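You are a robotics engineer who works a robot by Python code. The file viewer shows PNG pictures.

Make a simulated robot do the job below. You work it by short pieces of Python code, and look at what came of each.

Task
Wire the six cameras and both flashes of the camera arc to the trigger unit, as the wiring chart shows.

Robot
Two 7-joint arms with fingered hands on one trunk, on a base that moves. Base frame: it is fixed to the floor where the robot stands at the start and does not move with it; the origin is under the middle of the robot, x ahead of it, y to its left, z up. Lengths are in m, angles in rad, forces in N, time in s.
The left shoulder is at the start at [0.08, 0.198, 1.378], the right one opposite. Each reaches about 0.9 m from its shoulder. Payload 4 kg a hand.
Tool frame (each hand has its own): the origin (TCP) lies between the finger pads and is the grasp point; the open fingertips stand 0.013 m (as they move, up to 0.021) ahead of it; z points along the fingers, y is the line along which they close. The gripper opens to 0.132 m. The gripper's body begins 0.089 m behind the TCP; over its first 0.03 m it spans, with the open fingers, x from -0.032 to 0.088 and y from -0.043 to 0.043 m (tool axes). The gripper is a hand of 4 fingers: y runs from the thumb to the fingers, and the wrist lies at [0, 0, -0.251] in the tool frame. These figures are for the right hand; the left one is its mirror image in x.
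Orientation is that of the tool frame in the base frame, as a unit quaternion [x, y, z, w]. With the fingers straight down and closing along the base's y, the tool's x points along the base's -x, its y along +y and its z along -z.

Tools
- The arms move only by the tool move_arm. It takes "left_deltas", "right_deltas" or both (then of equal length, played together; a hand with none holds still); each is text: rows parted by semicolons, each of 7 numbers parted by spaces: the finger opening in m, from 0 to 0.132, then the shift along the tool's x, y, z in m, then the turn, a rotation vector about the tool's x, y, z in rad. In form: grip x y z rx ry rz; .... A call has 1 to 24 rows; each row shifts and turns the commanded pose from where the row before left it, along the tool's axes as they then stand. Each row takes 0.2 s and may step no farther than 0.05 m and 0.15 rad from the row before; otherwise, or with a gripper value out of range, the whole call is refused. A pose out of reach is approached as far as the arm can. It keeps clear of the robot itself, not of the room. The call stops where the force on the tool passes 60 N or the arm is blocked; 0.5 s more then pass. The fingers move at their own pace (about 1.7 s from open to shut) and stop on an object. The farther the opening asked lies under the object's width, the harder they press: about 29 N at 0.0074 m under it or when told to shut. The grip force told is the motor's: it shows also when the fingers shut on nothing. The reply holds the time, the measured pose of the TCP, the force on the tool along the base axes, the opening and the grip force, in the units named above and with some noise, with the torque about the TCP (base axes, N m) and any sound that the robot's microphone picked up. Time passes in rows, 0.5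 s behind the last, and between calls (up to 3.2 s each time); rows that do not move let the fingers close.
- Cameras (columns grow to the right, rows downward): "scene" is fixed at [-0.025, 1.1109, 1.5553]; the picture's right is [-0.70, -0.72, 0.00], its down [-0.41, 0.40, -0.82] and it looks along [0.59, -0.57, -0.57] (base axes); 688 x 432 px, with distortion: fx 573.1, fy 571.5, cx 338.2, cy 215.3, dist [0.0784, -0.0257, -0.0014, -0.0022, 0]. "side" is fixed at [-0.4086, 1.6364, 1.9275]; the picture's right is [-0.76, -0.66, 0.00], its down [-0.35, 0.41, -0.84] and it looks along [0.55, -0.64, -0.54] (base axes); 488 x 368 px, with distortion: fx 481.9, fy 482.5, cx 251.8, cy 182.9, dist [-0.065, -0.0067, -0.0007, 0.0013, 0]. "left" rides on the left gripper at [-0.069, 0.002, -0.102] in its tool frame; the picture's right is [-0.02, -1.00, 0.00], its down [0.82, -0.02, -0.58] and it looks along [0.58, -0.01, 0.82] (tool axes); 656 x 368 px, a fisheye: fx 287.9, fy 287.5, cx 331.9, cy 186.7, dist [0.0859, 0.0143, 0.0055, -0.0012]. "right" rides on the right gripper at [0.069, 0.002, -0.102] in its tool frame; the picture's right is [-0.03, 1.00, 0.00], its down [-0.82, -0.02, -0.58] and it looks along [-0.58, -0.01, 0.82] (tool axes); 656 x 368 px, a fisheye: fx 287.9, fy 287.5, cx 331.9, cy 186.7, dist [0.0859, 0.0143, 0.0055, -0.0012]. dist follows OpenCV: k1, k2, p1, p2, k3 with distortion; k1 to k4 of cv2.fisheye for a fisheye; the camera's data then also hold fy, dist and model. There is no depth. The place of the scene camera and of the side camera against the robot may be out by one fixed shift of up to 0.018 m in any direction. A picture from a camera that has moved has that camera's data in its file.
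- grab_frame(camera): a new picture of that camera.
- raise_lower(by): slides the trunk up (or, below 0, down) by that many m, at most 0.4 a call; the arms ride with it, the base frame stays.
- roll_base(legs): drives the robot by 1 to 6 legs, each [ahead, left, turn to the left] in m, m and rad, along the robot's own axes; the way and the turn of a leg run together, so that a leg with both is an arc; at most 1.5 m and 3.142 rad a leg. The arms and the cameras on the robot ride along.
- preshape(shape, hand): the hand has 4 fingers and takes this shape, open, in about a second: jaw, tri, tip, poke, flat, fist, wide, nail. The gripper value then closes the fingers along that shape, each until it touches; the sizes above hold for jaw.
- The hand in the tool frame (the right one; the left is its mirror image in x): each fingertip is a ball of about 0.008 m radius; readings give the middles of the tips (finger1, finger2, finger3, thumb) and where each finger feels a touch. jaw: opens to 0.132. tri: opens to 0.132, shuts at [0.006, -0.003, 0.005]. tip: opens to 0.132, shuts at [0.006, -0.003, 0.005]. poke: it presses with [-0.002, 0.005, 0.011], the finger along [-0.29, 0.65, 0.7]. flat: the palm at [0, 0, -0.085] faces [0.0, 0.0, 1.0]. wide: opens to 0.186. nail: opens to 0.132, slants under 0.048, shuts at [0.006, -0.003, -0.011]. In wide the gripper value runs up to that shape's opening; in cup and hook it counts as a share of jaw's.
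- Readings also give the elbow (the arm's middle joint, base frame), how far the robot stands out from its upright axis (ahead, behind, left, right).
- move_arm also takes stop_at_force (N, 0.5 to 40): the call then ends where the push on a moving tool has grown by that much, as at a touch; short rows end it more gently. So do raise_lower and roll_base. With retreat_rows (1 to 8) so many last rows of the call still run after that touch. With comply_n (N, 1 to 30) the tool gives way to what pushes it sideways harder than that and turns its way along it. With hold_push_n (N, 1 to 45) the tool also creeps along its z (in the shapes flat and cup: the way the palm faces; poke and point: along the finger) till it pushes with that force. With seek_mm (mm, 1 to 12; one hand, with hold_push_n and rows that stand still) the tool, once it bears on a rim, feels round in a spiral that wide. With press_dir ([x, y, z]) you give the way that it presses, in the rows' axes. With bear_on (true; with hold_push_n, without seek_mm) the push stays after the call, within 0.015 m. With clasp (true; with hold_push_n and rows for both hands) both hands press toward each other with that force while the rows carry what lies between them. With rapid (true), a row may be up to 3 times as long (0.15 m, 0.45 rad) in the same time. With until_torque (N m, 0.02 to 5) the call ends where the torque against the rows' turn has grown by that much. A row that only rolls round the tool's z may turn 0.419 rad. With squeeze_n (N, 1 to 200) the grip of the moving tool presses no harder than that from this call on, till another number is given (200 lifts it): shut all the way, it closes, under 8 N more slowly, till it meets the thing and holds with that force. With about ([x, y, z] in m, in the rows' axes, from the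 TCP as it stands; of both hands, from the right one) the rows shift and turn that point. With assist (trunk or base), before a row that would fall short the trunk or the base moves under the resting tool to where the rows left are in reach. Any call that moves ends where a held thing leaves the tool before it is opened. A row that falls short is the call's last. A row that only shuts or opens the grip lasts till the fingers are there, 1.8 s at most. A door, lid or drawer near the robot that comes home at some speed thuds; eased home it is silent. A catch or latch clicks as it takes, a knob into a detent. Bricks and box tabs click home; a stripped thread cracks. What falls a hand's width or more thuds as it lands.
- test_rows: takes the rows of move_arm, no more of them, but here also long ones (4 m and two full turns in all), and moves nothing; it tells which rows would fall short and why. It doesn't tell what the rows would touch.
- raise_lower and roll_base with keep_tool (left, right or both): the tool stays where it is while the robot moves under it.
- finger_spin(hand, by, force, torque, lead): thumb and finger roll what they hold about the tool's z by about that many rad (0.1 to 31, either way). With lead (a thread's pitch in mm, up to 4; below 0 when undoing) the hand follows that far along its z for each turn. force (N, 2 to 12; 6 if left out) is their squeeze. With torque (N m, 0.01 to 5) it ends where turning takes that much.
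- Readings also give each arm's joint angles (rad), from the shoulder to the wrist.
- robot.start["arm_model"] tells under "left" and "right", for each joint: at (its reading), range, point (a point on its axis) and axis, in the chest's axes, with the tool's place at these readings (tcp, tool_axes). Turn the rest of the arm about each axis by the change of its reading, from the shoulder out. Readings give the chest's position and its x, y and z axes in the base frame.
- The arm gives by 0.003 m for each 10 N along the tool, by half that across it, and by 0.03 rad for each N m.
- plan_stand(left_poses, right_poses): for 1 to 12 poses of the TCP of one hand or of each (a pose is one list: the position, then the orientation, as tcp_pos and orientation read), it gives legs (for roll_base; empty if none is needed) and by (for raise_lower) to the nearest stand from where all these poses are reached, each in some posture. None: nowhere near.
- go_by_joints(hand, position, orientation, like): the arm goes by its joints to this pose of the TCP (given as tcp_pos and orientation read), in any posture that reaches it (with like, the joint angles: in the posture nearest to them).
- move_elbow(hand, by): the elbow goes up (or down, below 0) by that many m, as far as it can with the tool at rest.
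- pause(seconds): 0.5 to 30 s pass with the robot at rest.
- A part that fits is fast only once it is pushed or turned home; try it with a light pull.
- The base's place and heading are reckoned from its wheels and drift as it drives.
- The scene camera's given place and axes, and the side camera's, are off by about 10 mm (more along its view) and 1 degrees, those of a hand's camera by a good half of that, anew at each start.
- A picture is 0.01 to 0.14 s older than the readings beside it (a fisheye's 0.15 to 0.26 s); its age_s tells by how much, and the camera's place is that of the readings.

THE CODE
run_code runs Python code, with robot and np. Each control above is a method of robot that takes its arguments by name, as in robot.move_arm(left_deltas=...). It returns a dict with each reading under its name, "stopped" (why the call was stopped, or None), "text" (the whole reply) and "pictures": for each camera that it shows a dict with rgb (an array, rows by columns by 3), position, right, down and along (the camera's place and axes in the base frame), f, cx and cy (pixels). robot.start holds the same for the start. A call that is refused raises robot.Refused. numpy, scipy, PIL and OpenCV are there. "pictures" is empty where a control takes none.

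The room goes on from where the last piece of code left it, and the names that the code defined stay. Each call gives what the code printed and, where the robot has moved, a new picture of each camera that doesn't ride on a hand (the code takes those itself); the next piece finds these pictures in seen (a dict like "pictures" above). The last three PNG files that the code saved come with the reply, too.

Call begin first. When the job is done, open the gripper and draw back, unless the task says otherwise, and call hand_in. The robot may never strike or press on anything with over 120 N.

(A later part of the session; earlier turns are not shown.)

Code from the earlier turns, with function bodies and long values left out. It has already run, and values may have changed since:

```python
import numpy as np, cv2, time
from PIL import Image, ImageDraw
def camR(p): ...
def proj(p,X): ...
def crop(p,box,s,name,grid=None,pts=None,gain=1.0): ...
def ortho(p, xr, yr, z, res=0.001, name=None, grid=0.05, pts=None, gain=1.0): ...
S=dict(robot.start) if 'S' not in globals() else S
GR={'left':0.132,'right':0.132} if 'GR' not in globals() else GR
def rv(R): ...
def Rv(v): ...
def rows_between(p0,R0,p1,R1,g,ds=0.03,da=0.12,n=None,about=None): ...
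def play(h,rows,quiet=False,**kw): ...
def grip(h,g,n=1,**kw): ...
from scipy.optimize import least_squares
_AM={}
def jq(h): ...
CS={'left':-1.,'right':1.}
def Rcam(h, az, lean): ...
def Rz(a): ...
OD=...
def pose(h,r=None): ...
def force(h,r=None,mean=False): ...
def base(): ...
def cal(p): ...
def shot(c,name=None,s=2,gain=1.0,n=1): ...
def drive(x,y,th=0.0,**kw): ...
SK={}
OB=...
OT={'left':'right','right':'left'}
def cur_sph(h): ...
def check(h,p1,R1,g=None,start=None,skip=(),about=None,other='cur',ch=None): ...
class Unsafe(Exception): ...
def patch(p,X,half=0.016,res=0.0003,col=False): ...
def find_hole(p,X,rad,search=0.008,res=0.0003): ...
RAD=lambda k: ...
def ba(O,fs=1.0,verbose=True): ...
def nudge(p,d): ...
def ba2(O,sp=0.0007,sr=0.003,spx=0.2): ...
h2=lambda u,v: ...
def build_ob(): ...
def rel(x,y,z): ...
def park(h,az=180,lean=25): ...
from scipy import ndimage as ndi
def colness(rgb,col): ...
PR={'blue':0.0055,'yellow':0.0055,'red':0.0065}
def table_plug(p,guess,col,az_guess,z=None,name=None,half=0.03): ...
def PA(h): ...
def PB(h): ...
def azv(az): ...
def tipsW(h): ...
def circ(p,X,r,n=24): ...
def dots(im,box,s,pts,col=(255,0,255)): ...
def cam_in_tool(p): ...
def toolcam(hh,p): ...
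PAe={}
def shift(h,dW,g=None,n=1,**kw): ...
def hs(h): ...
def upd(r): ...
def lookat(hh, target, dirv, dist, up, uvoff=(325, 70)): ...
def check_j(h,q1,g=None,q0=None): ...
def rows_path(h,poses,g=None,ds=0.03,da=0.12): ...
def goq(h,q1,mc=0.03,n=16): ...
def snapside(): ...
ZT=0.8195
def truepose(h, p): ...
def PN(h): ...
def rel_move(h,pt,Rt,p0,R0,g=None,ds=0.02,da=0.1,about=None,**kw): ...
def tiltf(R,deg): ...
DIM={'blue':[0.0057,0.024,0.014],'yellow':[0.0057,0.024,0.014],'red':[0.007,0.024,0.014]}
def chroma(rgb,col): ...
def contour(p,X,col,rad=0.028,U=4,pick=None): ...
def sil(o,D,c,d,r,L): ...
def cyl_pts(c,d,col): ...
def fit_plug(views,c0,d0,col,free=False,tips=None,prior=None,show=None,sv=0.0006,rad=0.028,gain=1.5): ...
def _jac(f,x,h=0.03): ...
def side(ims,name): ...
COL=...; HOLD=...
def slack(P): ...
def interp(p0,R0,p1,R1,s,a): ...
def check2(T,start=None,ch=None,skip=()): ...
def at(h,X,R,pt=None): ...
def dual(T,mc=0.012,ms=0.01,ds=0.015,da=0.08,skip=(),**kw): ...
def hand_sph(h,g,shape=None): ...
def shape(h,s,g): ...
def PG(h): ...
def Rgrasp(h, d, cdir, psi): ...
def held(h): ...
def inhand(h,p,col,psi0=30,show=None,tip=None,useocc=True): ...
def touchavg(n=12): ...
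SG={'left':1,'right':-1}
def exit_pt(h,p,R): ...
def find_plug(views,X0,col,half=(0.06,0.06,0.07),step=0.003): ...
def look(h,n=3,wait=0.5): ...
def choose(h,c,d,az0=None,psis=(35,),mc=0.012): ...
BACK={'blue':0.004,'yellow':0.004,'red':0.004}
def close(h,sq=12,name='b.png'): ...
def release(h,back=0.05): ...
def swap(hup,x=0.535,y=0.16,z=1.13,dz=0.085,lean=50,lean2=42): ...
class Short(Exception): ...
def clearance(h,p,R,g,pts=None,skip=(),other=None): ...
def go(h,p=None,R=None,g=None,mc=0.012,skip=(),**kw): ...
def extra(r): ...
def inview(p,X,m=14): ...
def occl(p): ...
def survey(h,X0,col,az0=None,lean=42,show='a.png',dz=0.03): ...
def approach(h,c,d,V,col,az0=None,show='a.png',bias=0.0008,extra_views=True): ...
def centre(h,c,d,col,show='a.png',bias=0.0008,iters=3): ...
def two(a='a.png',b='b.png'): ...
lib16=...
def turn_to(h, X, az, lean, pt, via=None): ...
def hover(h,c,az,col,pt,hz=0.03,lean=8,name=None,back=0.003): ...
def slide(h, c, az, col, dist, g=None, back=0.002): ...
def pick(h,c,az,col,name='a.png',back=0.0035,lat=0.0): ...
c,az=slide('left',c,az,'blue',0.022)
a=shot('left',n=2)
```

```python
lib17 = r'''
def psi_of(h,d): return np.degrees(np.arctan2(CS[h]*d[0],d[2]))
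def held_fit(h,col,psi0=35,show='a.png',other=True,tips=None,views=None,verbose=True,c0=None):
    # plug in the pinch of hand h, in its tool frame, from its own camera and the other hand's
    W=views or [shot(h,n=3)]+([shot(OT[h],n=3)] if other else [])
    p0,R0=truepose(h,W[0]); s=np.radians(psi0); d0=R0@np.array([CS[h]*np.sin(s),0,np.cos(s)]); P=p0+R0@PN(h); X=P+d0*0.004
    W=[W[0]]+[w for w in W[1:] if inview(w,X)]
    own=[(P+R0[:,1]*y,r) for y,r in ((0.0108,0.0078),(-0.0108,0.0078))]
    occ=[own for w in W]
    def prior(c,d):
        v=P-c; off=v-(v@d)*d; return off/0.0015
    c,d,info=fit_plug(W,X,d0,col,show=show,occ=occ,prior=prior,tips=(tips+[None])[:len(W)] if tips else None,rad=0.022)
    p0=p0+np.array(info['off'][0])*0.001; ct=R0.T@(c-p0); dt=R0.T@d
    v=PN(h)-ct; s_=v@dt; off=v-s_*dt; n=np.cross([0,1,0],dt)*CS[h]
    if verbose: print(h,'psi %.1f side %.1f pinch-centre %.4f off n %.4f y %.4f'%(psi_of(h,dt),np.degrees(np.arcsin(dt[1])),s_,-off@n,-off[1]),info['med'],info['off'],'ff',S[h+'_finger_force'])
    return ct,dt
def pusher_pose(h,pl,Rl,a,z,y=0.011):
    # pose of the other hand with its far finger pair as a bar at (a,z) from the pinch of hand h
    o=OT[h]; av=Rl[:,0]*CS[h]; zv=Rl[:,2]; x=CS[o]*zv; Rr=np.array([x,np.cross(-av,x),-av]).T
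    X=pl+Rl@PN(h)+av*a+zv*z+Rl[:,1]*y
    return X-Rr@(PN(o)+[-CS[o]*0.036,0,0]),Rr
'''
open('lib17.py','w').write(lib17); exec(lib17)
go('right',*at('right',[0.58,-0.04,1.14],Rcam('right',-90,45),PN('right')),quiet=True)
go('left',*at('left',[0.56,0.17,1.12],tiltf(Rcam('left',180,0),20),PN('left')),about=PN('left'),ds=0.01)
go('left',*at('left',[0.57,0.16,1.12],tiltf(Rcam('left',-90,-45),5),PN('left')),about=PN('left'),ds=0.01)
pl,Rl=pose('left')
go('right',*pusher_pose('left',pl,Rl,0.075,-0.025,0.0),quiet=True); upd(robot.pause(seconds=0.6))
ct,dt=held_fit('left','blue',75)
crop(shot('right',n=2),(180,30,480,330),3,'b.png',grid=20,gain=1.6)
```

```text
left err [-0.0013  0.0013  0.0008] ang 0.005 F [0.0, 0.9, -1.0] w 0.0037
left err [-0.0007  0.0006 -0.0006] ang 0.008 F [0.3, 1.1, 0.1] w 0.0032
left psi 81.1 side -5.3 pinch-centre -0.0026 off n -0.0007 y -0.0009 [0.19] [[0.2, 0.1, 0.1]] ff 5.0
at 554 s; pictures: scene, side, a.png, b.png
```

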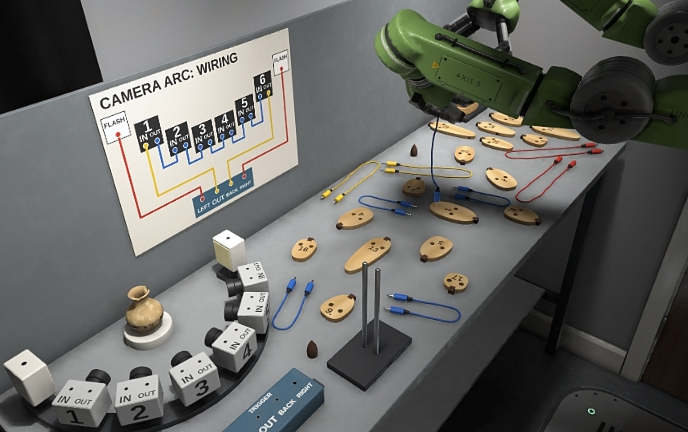

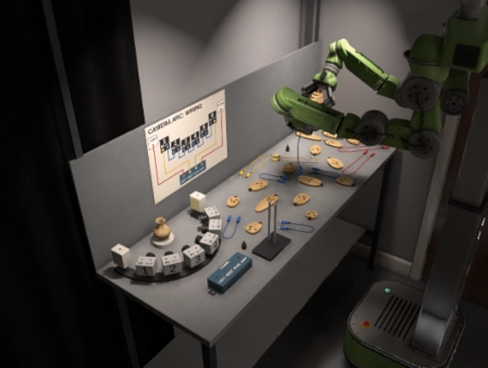

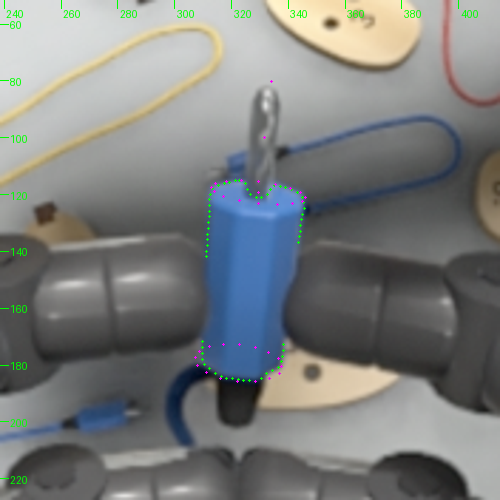

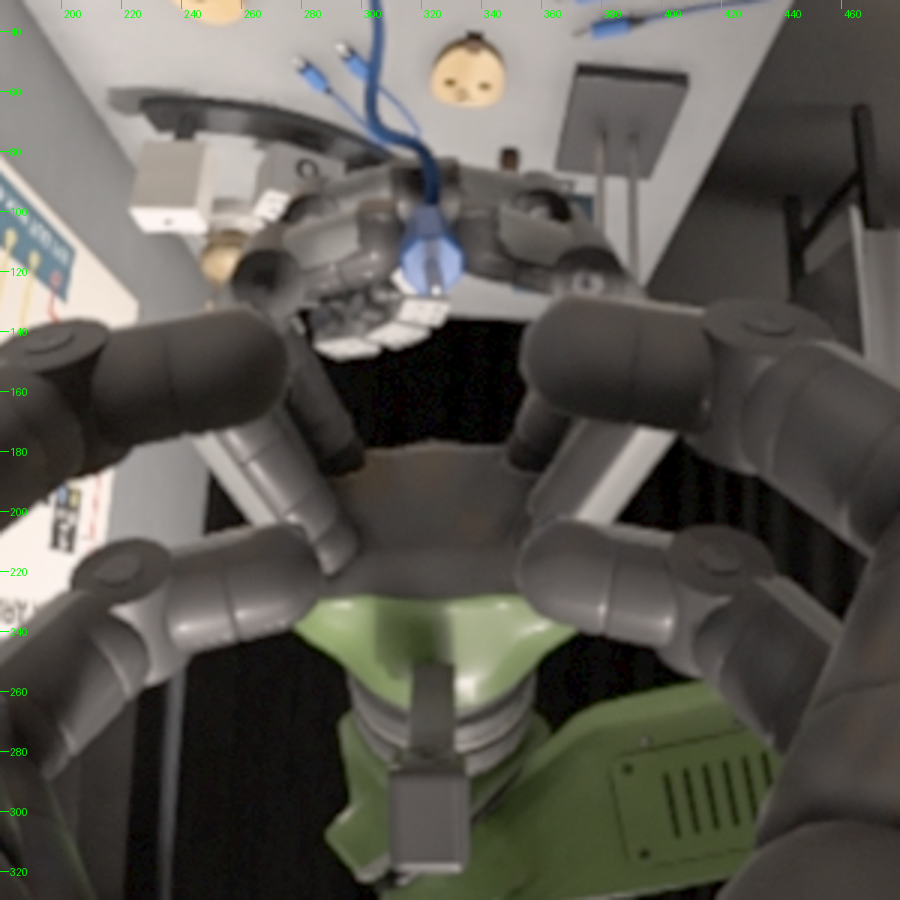

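```python
grip('right',0.002,n=1,squeeze_n=5); grip('right',0.002,n=2); hs('right')
a=shot('left',n=2); b=shot('right',n=2); pl,Rl=truepose('left',a)
rel_move('right',*pusher_pose('left',pl,Rl,0.045,-0.02),*truepose('right',b),ds=0.01)
b=look('right',n=2); rel_move('right',*pusher_pose('left',pl,Rl,0.0245,-0.018),*truepose('right',b),ds=0.004,stop_at_force=3)
ims=[crop(look('left',n=2),(240,30,410,240),2.2,None,grid=20,gain=1.6)]
for dz in (0.018,0.010,0.010):
    r=shift('right',Rl[:,2]*dz,n=int(dz/0.002),stop_at_force=5); print(force('right').round(1),force('left').round(1),S['left_finger_force'],held('left'))
    ims.append(crop(shot('left',n=2),(240,30,410,240),2.2,None,grid=20,gain=1.6))
    if r['stopped']: break
side(ims,'b.png')
shift('right',Rl[:,0]*CS['left']*0.04,n=4); upd(robot.pause(seconds=0.6))
ct,dt=held_fit('left','blue',35); hs('left')
```

```text
right w 0.0 ff 5.3 F [0.3 0.2 0.4] tips [[0.0177, 0.0046, -0.0107], [-0.0181, 0.0059, -0.0098], [-0.0177, -0.0068, -0.0099], [0.0177, -0.0069, -0.0119]] touch None
[-0.6  0.8  0.4] [ 1.1  0.1 -1.4] 5.0 True
[0.4 0.1 0.3] [-0.2 -0.2 -1.7] 5.4 True
[ 0.4 -0.8  0.7] [-0.4 -0.1 -1.7] 5.4 True
left psi 53.7 side -2.8 pinch-centre -0.0033 off n -0.0007 y -0.0009 [0.12, 0.54] [[0.9, 0.1, 0.2], [-0.8, -0.1, -0.1]] ff 5.2
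left w 0.003 ff 5.2 F [-0.9 -0.2 -0.7] tips [[-0.0177, 0.0099, -0.0113], [0.0178, 0.0064, -0.0117], [0.0188, -0.0049, -0.011], [-0.0182, -0.0113, -0.0105]] touch [[-0.0182, 0.006, -0.0115], None, None, [-0.018, -0.0071, -0.0111]]
at 571 s; pictures: scene, side, b.png, a.png
```

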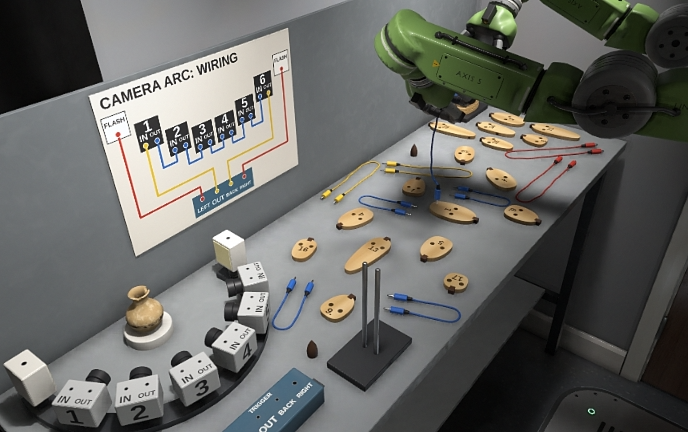

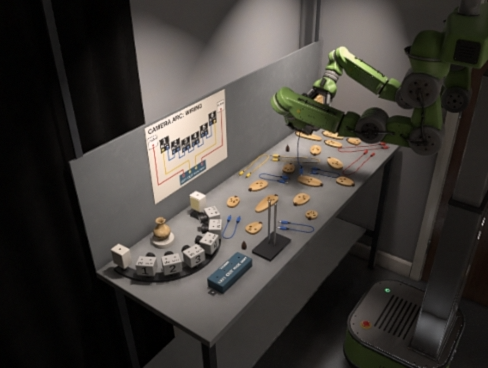

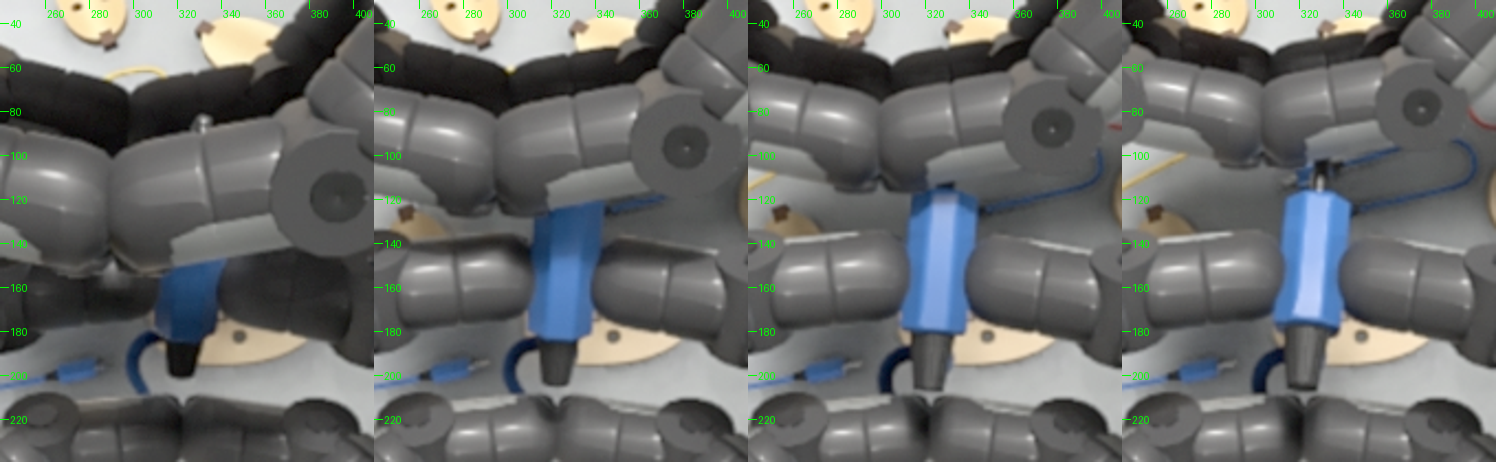

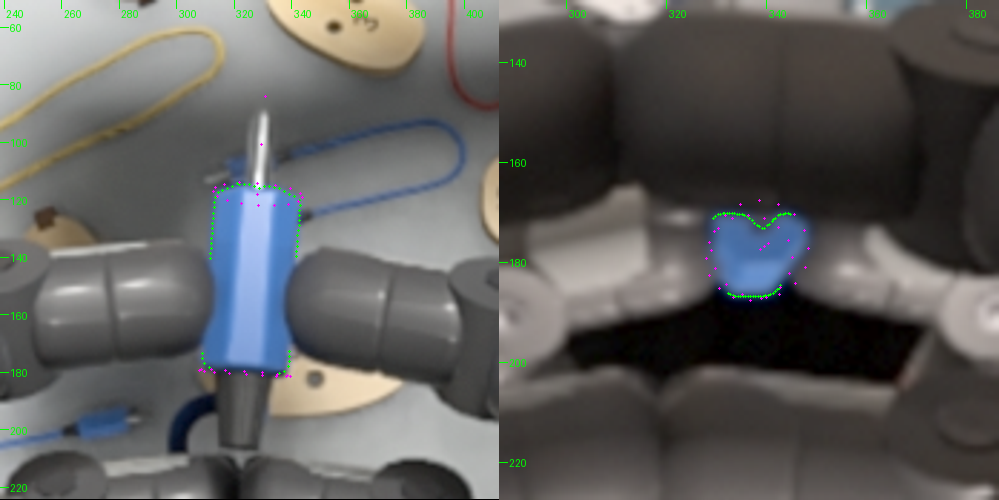

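```python
def sweep(h,path,y=0.011,start=None):
    o=OT[h]; a=shot(h,n=2); pl,Rl=truepose(h,a)
    rel_move(o,*pusher_pose(h,pl,Rl,0.05,path[0][1],y),*truepose(o,shot(o,n=2)),ds=0.015)
    p0,R0=truepose(o,look(o,n=2)); rows=[]
    for i,(a_,z_) in enumerate(path):
        p1,R1=pusher_pose(h,pl,Rl,a_,z_,y); rows+=rows_between(p0,R0,p1,R1,GR[o],ds=0.004 if i==0 else 0.002); p0,R0=p1,R1
    r=play(o,rows,stop_at_force=6); print('push force',force(h).round(1),S[h+'_finger_force'],held(h))
    im=crop(shot(h,n=2),(240,30,410,240),2.2,None,grid=20,gain=1.6)
    shift(o,Rl[:,0]*CS[h]*0.012+Rl[:,2]*0.002,n=3); shift(o,Rl[:,0]*CS[h]*0.04,n=3); return im
def sideview(h,col,psi0,az_off=(45,35,25),show='a.png'):
    o=OT[h]; pl,Rl=pose(h); P=pl+Rl@PN(h); p0,R0=pusher_pose(h,pl,Rl,0.085,-0.03,0); W=[None]
    for sgn in (1,-1):
        for ang in az_off:
            Q=Rz(np.radians(sgn*SG[o]*ang))
            try: go(o,P+Q@(p0-P),Q@R0,quiet=True); W.append(look(o)); break
            except Unsafe as ex: pass
        if len(W)>1: break
    W[0]=shot(h,n=3)
    return held_fit(h,col,psi0,show=show,views=W)
im=sweep('left',[(0.032,0.008),(0.0245,0.017),(0.0175,0.021)])
ct,dt=sideview('left','blue',35); side([im,Image.open('a.png')],'a.png')
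```

```text
push force [-0.2  0.  -0.6] 4.7 True
left psi 32.2 side -2.3 pinch-centre -0.0024 off n 0.0000 y -0.0010 [0.24, 0.48] [[0.2, 0.6, -0.1], [0.2, -0.5, 0.3]] ff 5.2
at 587 s; pictures: scene, side, a.png
```

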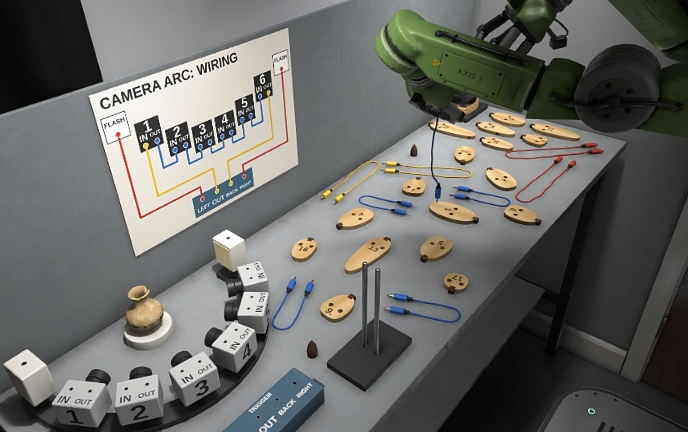

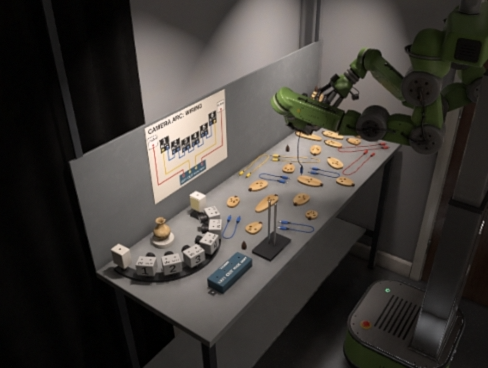

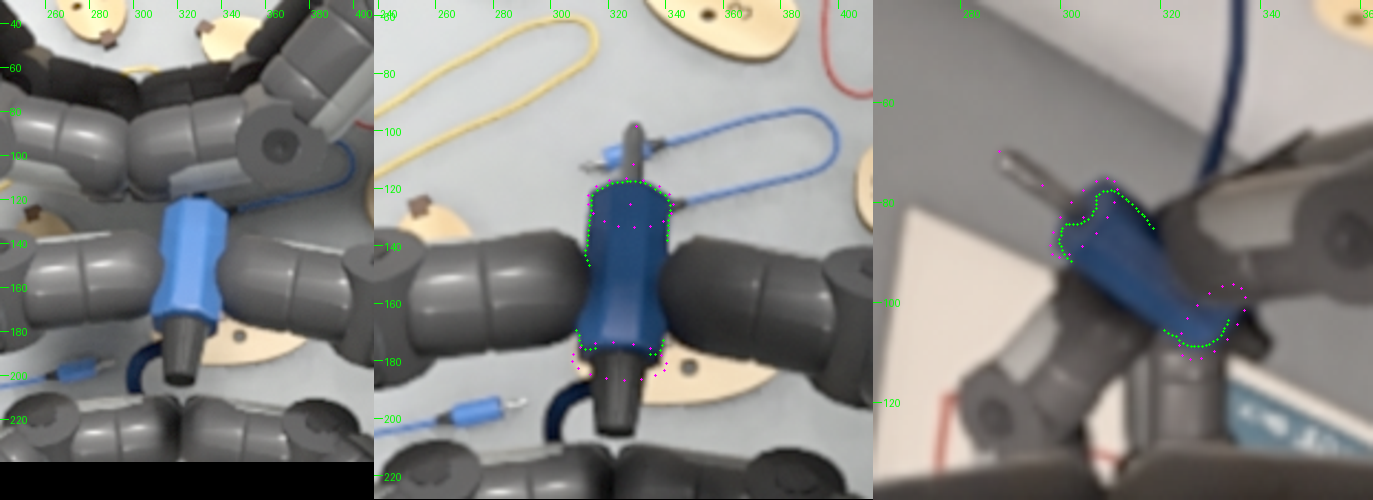

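```python
IH={'left':(ct,dt)}
grip('left',0.0,n=5,squeeze_n=12); hs('left')
go('right',*at('right',[0.58,-0.02,1.14],Rcam('right',-90,45),PN('right')),quiet=True); grip('right',0.03); grip('right',0.03,n=2)
go('left',*at('left',[0.58,0.18,1.14],tiltf(Rcam('left',180,0),22),PN('left')),about=PN('left'),ds=0.01,quiet=True)
go('left',*at('left',[0.585,0.18,1.15],tiltf(Rcam('left',90,28),8),PN('left')),about=PN('left'),ds=0.01,quiet=True); hs('left')
upd(robot.pause(seconds=1.5))
X0=pose('left')[0]+pose('left')[1]@PN('left')+[0,-0.015,-0.17]
c,d,V=survey('right',X0,'blue',show='a.png')
crop(V[-1],(180,0,480,300),2.5,'b.png',grid=20,gain=1.6)
```

```text
left w 0.003 ff 5.6 F [0.1 0.1 0.1] tips [[-0.0182, 0.0101, -0.0113], [0.0178, 0.0064, -0.0117], [0.0188, -0.0049, -0.011], [-0.018, -0.0112, -0.0108]] touch [[-0.0174, 0.0053, -0.0115], None, None, [-0.018, -0.0082, -0.0113]]
left w 0.0024 ff 5.9 F [-1.1  0.8  0. ] tips [[-0.0176, 0.0092, -0.0105], [0.0178, 0.0064, -0.0117], [0.0188, -0.0049, -0.011], [-0.0179, -0.0125, -0.0107]] touch [[-0.0177, 0.0042, -0.01], None, None, [-0.0184, -0.0065, -0.0098]]
found [0.5961 0.1553 0.9688] thick 0.0049 17
[0.5954 0.1549 0.9688] [-0.0121 -0.0257 -0.9996] {'r': 0.00592, 'L': 0.02399, 'use': [0, 1], 'med': [0.13, 0.24], 'off': [[0.3, 0.1, 0.0], [-0.1, 0.0, -0.2]]}
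at 606 s; pictures: scene, side, a.png, b.png
```

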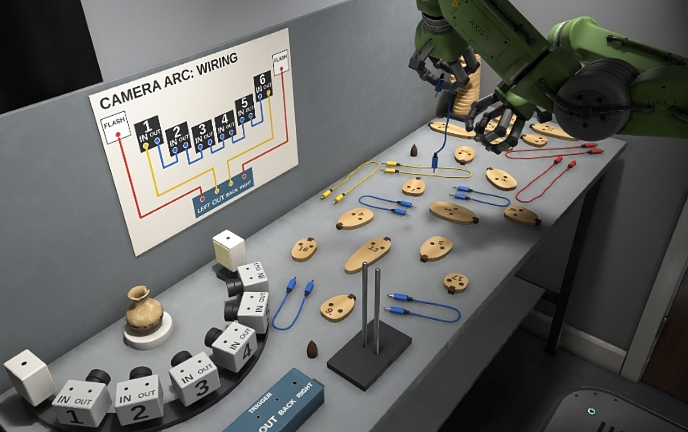

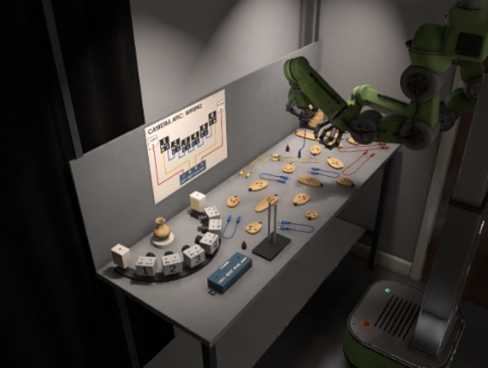

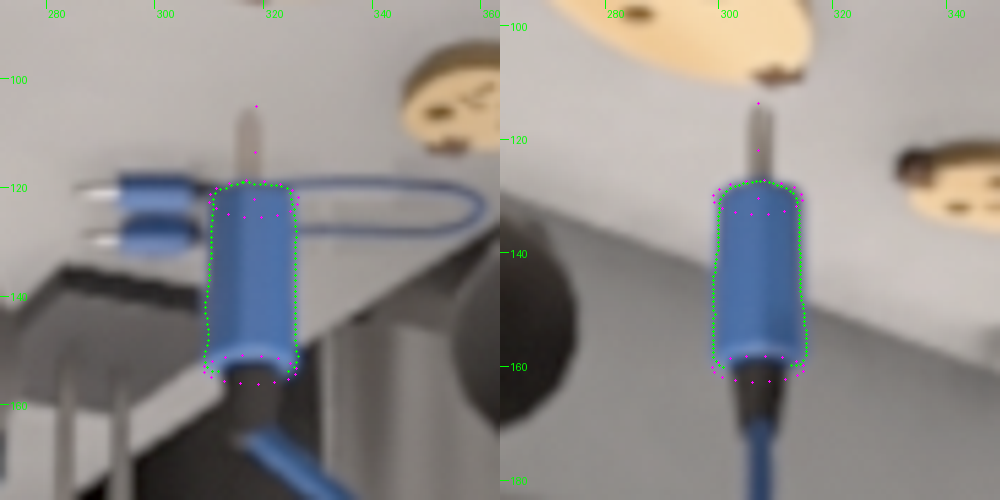

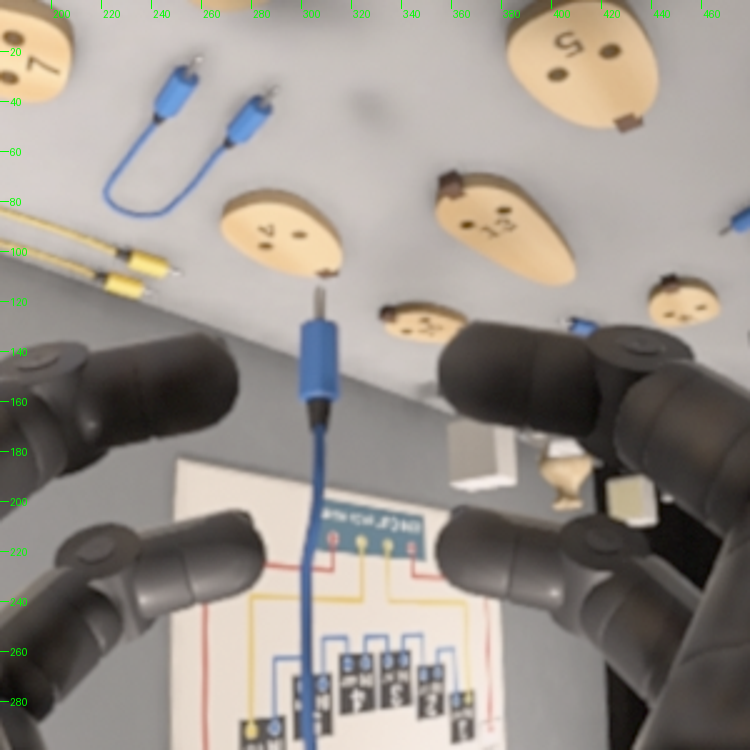

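```python
lib18 = r'''
def choose(h,c,d,az0=None,psis=None,mc=0.012,minlean=34):
    az0=SG[h]*90 if az0 is None else az0; out=[]
    for da in (0,15,-15,30,-30,45,-45,60):
        for psi in range(35,76,5):
            R=Rgrasp(h,d,azv(az0+SG[h]*da),psi); n_=np.cross(R[:,1],d)*CS[h]; tgt=c-d*BACK[COL[0]]
            u=R.T@np.array([0,0,1.]); lean=np.degrees(np.arctan2(CS[h]*-u[0],-u[2])); roll=np.degrees(np.arcsin(u[1]))
            if lean<minlean: continue
            p1,_=at(h,tgt+n_*0.055,R,PN(h)); p2,_=at(h,tgt,R,PN(h))
            c1=check(h,p1,R)
            if c1[2]>0.001 or c1[0]<mc: continue
            c2=check(h,p2,R,start=(p1,R,c1[3]))
            if c2[2]>0.001 or c2[0]<mc: continue
            rg=_AM[h][5]; qm=min(np.min(c2[3][4:]-rg[4:,0]),np.min(rg[4:,1]-c2[3][4:]))
            out.append((min(c2[0],0.03)-abs(da)*0.0002-(psi-35)*0.001-max(abs(roll)-6,0)*0.004+min(qm,0.3)*0.03,da,psi,R,n_,c2[0],lean,roll)); break
    if not out: raise Unsafe('no grasp')
    b=max(out,key=lambda x:x[0]); print('grasp da',b[1],'psi',b[2],'lean %.0f roll %.0f'%b[6:8],'clear %.3f'%b[5]); return b[3],b[4]
BIAS={'left':0.0005,'right':0.002}
def approach(h,c,d,V,col,az0=None,show='a.png',extra_views=True):
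    bias=BIAS[h]; R,n_=choose(h,c,d,az0); bk=BACK[col]; psi=np.degrees(np.arccos(R[:,2]@d)); V=list(V)
    go(h,*at(h,c-d*bk+n_*0.07,R,PN(h)),quiet=True)
    if extra_views:
        for ang in (45,-45):
            for sc in (1,0.7):
                Q=Rv(d*np.radians(ang*sc))
                try: go(h,*at(h,c-d*bk+Q@n_*0.07,Q@R,PN(h)),quiet=True); V.append(look(h)); break
                except Unsafe as ex: pass
    go(h,*at(h,c-d*bk+n_*0.06,R,PN(h)),quiet=True,g=0.044); V.append(look(h))
    c,d,info=fit_plug(V,c,d,col); print(c,d,info['med'],info['off'])
    R=Rgrasp(h,d,n_,psi); n_=np.cross(R[:,1],d)*CS[h]
    p0,R0=truepose(h,V[-1]); p0=p0+np.array(info['off'][-1])*0.001
    c1=check(h,*at(h,c-d*bk,R,PN(h)))
    if c1[0]<0.008 or c1[2]>0.002: raise Unsafe('final approach '+str(c1[:3]))
    rel_move(h,*at(h,c-d*bk+n_*bias,R,PN(h)),p0,R0,ds=0.006); grip(h,0.03)
    return centre(h,c,d,col,show,bias)
def centre(h,c,d,col,show='a.png',bias=0.001,iters=3):
    bk=BACK[col]; cs=c.copy()
    for it in range(iters):
        W=[look(h,wait=0.8)]; vo=shot(OT[h],n=3)
        if inview(vo,c): W.append(vo)
        p0,R0=truepose(h,W[0]); n_=np.cross(R0[:,1],d)*CS[h]; n_/=np.linalg.norm(n_); d0=d.copy(); c1=c.copy()
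        c,d,info=fit_plug(W,c,d,col,show=show,prior=lambda cc,dd:np.r_[(dd-d0)/0.03])
        moved=(c-cs)@n_
        if abs(moved)<0.004 and len(W)==1:
            c,d,info=fit_plug(W,c,d,col,show=show,prior=lambda cc,dd:np.r_[(dd-d0)/0.03,(cc-cs)@n_/0.0005])
        dv=c-d*bk+n_*bias-(p0+np.array(info['off'][0])*0.001+R0@PN(h))
        print('to do: y %.4f axial %.4f n %.4f | plug moved n %.4f | psi %.0f'%(dv@R0[:,1],dv@d,dv@n_,moved,np.degrees(np.arccos(R0[:,2]@d))),info['med'],info['off'])
        if np.linalg.norm(dv)>0.008: raise Unsafe('plug moved')
        if np.linalg.norm(dv)>0.0005: shift(h,dv,n=int(np.linalg.norm(dv)/0.004)+1)
        if abs(dv@n_)<0.0012 and np.linalg.norm(dv)<0.0025: break
    IH[h]=(PN(h)+R0.T@(d*bk-n_*bias),R0.T@d)
    return c,d,n_
'''
open('lib18.py','w').write(lib18); exec(lib18)
c,d,n_=approach('right',c,d,V,'blue',az0=-75)
p=close('right'); two()
```

```text
grasp da -15 psi 35 lean 34 roll 1 clear 0.039
[0.5961 0.1562 0.9681] [-0.0037 -0.0025 -1.    ] [0.16, 0.28, 0.22, 0.21] [[1.3, 0.5, -0.1], [-0.4, 0.4, -0.1], [0.6, -0.1, 0.2], [-0.6, -0.5, -0.0]]
to do: y -0.0004 axial 0.0072 n -0.0115 | plug moved n -0.0124 | psi 34 [0.19] [[0.1, 0.1, 0.0]]
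Traceback (most recent call last):
  File "code76", line 56, in <module>
    c,d,n_=approach('right',c,d,V,'blue',az0=-75)
           ~~~~~~~~^^^^^^^^^^^^^^^^^^^^^^^^^^^^^^
Unsafe: plug moved
at 619 s; pictures: scene, side, a.png
```

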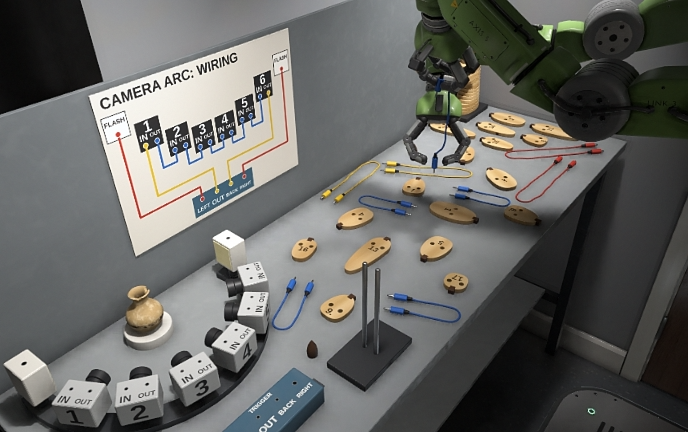

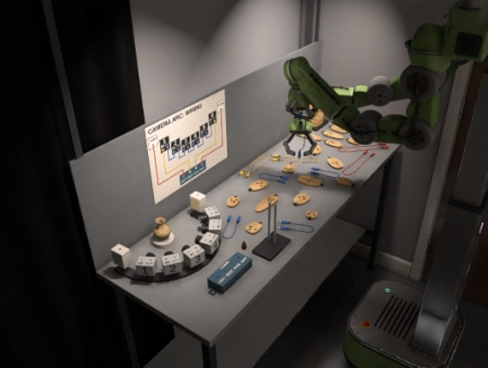

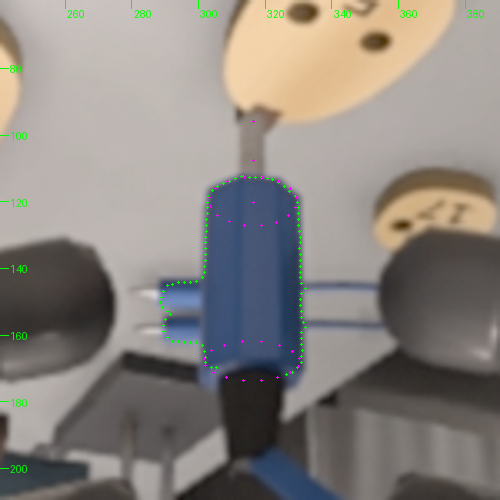

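```python
lib19 = r'''
def centre(h,c,d,col,show='a.png',bias=0.001,iters=2):
    bk=BACK[col]; cs=c.copy()
    for it in range(iters):
        W=[look(h,wait=0.8)]
        p0,R0=truepose(h,W[0]); n_=np.cross(R0[:,1],d)*CS[h]; n_/=np.linalg.norm(n_); d0=d.copy()
        c,d,info=fit_plug(W,c,d,col,show=show,prior=lambda cc,dd:np.r_[(dd-d0)/0.02,(cc-cs)@n_/0.0001],sv=0.0002)
        dv=c-d*bk+n_*bias-(p0+np.array(info['off'][0])*0.001+R0@PN(h))
        print('to do: y %.4f axial %.4f n %.4f | psi %.0f'%(dv@R0[:,1],dv@d,dv@n_,np.degrees(np.arccos(R0[:,2]@d))),info['med'])
        if np.linalg.norm(dv)>0.008: raise Unsafe('plug moved')
        dv=dv-0.5*n_*(dv@n_)
        if np.linalg.norm(dv)>0.0005: shift(h,dv,n=int(np.linalg.norm(dv)/0.004)+1)
        if np.linalg.norm(dv)<0.0025: break
    IH[h]=(PN(h)+R0.T@(d*bk-n_*bias),R0.T@d)
    return c,d,n_
'''
open('lib19.py','w').write(lib19); exec(lib19)
c,d,n_=centre('right',np.array([0.5961,0.1562,0.9681]),np.array([-0.0037,-0.0025,-1.]),'blue',bias=0.002)
p=close('right'); two()
```

```text
to do: y 0.0005 axial -0.0012 n 0.0009 | psi 35 [0.31]
held True ff 11.7
left touch [[-0.018, 0.005, -0.0098], [-0.0179, -0.0073, -0.0099]] offset cam-side -0.0000 z 0.0009
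right touch [[0.018, 0.005, -0.0071], [0.018, -0.0071, -0.007]] offset cam-side -0.0000 z 0.0038
at 627 s; pictures: scene, side, a.png
```

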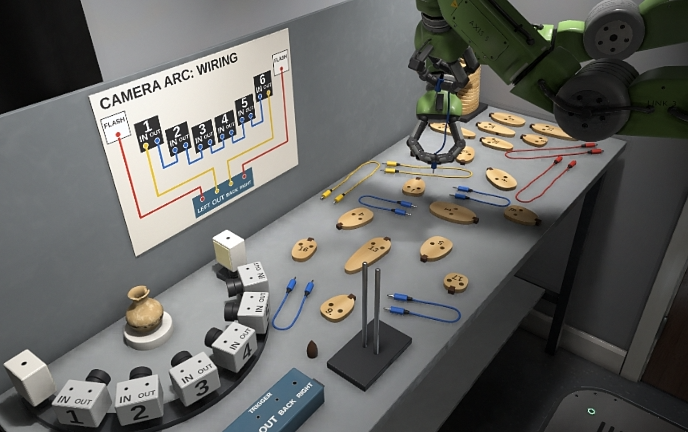

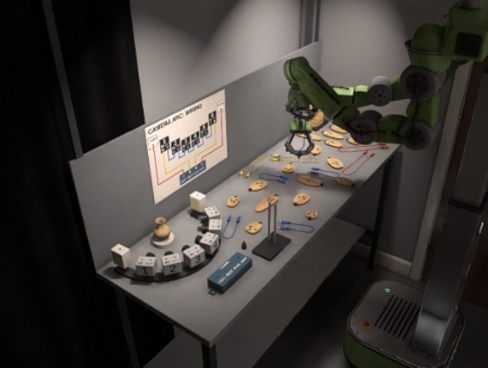

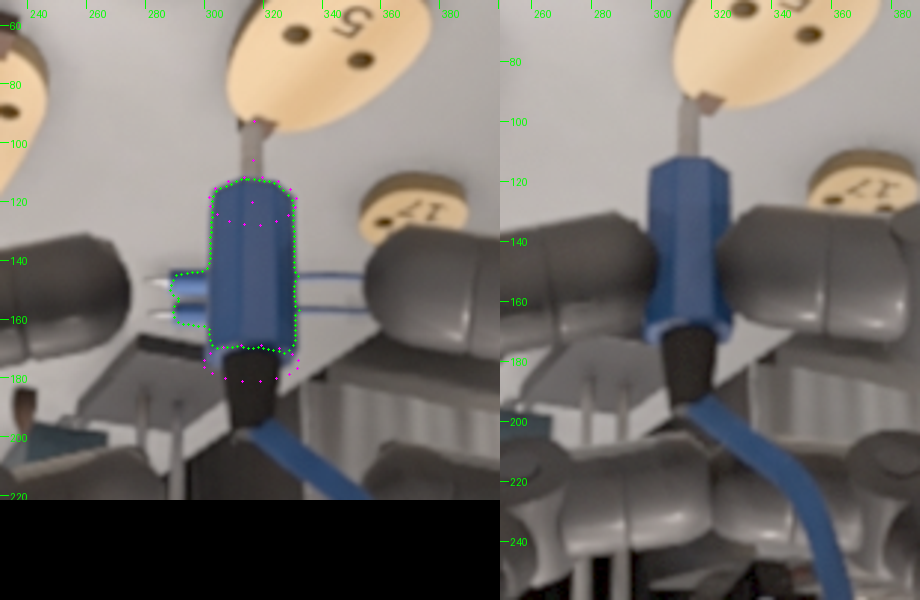

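```python
lib20 = r'''
if 'PLUG' not in globals(): PLUG={}
def add_plug(k,col):
    PLUG[k]=col; OB['p'+k]=('cyl',SK[k][:2],DIM[col][0]+0.0003,SK[k][2]+DIM[col][1]); OB['r'+k]=('cyl',SK[k][:2],0.004,SK[k][2]+DIM[col][1]+0.013)
def holes(p,search=0.003,thr=0.75,skip=()):
    out={}
    for k in SK:
        if k in PLUG or k in skip: continue
        f=find_hole(p,SK[k],RAD(k),search)
        if f and f[1]>thr and f[2]>8: out[k]=f
    return out
def localize(views,search=0.02,apply=True):
    obs=[]
    for p in views:
        p=cal(p)
        for k in SK:
            if k in PLUG: continue
            c=(SK[k]-p['position'])@camR(p)
            if c[2]<0.3*np.linalg.norm(c) or (p['position'][2]-SK[k][2])<0.25*np.linalg.norm(c): continue
            res=0.0005; ro=RAD(k)+0.003; im,n=patch(p,SK[k],search+ro,res); kk=int(ro/res); g=np.arange(-kk,kk+1)*res; rr=np.hypot(*np.meshgrid(g,g))
            T=(1/(1+np.exp(-(rr-RAD(k))/0.0005))).astype(np.float32); M=cv2.matchTemplate(im,T,cv2.TM_CCOEFF_NORMED)
            m=int(search/res)-2; c0=n-kk; obs.append(np.clip(M[c0-m:c0+m+1,c0-m:c0+m+1]-0.55,0,1))
    tot=sum(ndi.maximum_filter(o,7) for o in obs); tot=ndi.gaussian_filter(tot,1.5); i,j=np.unravel_index(np.argmax(tot),tot.shape); d=np.array([-(i-m)*res,-(j-m)*res,0])
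    OD['t']=OD['t']-d; print('coarse shift',(-d).round(4),'score %.2f'%tot.max())
    for s_ in (0.005,0.003):
        A=[];B=[]
        for p in views:
            for k,f in holes(cal(p),s_).items(): A.append(f[3][:2]); B.append(SK[k][:2])
        A=np.array(A);B=np.array(B)
        if len(A)<2: print('few holes',len(A)); return len(A)
        cen=B.mean(0)
        def res_(x): return np.r_[((A-cen)@Rz(x[2])[:2,:2].T+cen+x[:2]-B).ravel()/0.001,x[2]/0.01]
        x=least_squares(res_,np.zeros(3),loss='soft_l1',x_scale=0.001).x; e=res_(x)[:-1]
        c3=np.r_[cen,0]; OD['t']=Rz(x[2])@(OD['t']-c3)+c3+np.r_[x[:2],0]; OD['th']+=x[2]
    print('holes',len(A),'rms mm %.2f'%np.sqrt(np.mean(e**2)),'base',base()); return len(A)
def refine(p,skip=(),verbose=True):
    # camera pose from the sockets that it sees, with the reported pose as a prior
    q=cal(p); d=np.zeros(6)
    for s_ in (0.004,0.002):
        H=holes(nudge(q,d),s_,skip=skip); ks=list(H)
        if not ks: print('no holes'); return q,{}
        X=np.array([SK[k] for k in ks]); U=np.array([H[k][0] for k in ks])
        f=lambda x:np.r_[(proj(nudge(q,x),X)-U).ravel()/0.25,x[:3]/0.0009,x[3:]/0.003]
        d=least_squares(f,d,loss='soft_l1',x_scale=0.001).x
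    e=np.linalg.norm(proj(nudge(q,d),X)-U,axis=1)
    if verbose: print(p['cam'],'sees',ks,'err',e.round(2),'nudge',(d*1000).round(1))
    return nudge(q,d),H
def carry(z=1.09,x=0.53,gap=0.115,dy=0.0,lean=33):
    return {h:at(h,rel(x,dy+SG[h]*gap/2,z),Rcam(h,SG[h]*95,lean),PN(h)) for h in ('left','right')}
'''
open('lib20.py','w').write(lib20); exec(lib20)
s0=slack({hh:pose(hh) for hh in HOLD}); print(s0)
dual({'left':at('left',[0.59,0.195,1.10],pose('left')[1],PN('left'))},ms=s0-0.002)
dual(carry(dy=0.09),ms=-0.03); dual(carry(z=1.07)); print(held('left'),held('right'),force('left'),force('right'))
drive(0.06,0.757)
V=[look('left'),shot('right',n=3)]
localize(V); V=[cal(v) for v in V]
side([crop(v,(130,0,530,330),2,None,grid=20,gain=1.4,pts=proj(v,np.array(list(SK.values())))) for v in V],'a.png')
```

```text
-0.06736206764647407
dual ok clear 0.022 other slack -0.050 {'left': 0.0013} ff 5.8 12.1
dual ok clear 0.022 other slack 0.001 {'left': 0.0008, 'right': 0.0015} ff 5.8 11.2
dual ok clear 0.032 other slack 0.055 {'left': 0.0014, 'right': 0.0007} ff 5.2 12.3
True True [0.3506 0.4659 0.4   ] [-0.7484 -0.4241  0.    ]
base [0.0509 0.7514 0.0013] None
coarse shift [ 0.0085  0.009  -0.    ] score 4.97
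holes 15 rms mm 0.91 base [0.0595 0.7549 0.0107]
at 639 s; pictures: scene, side, a.png
```

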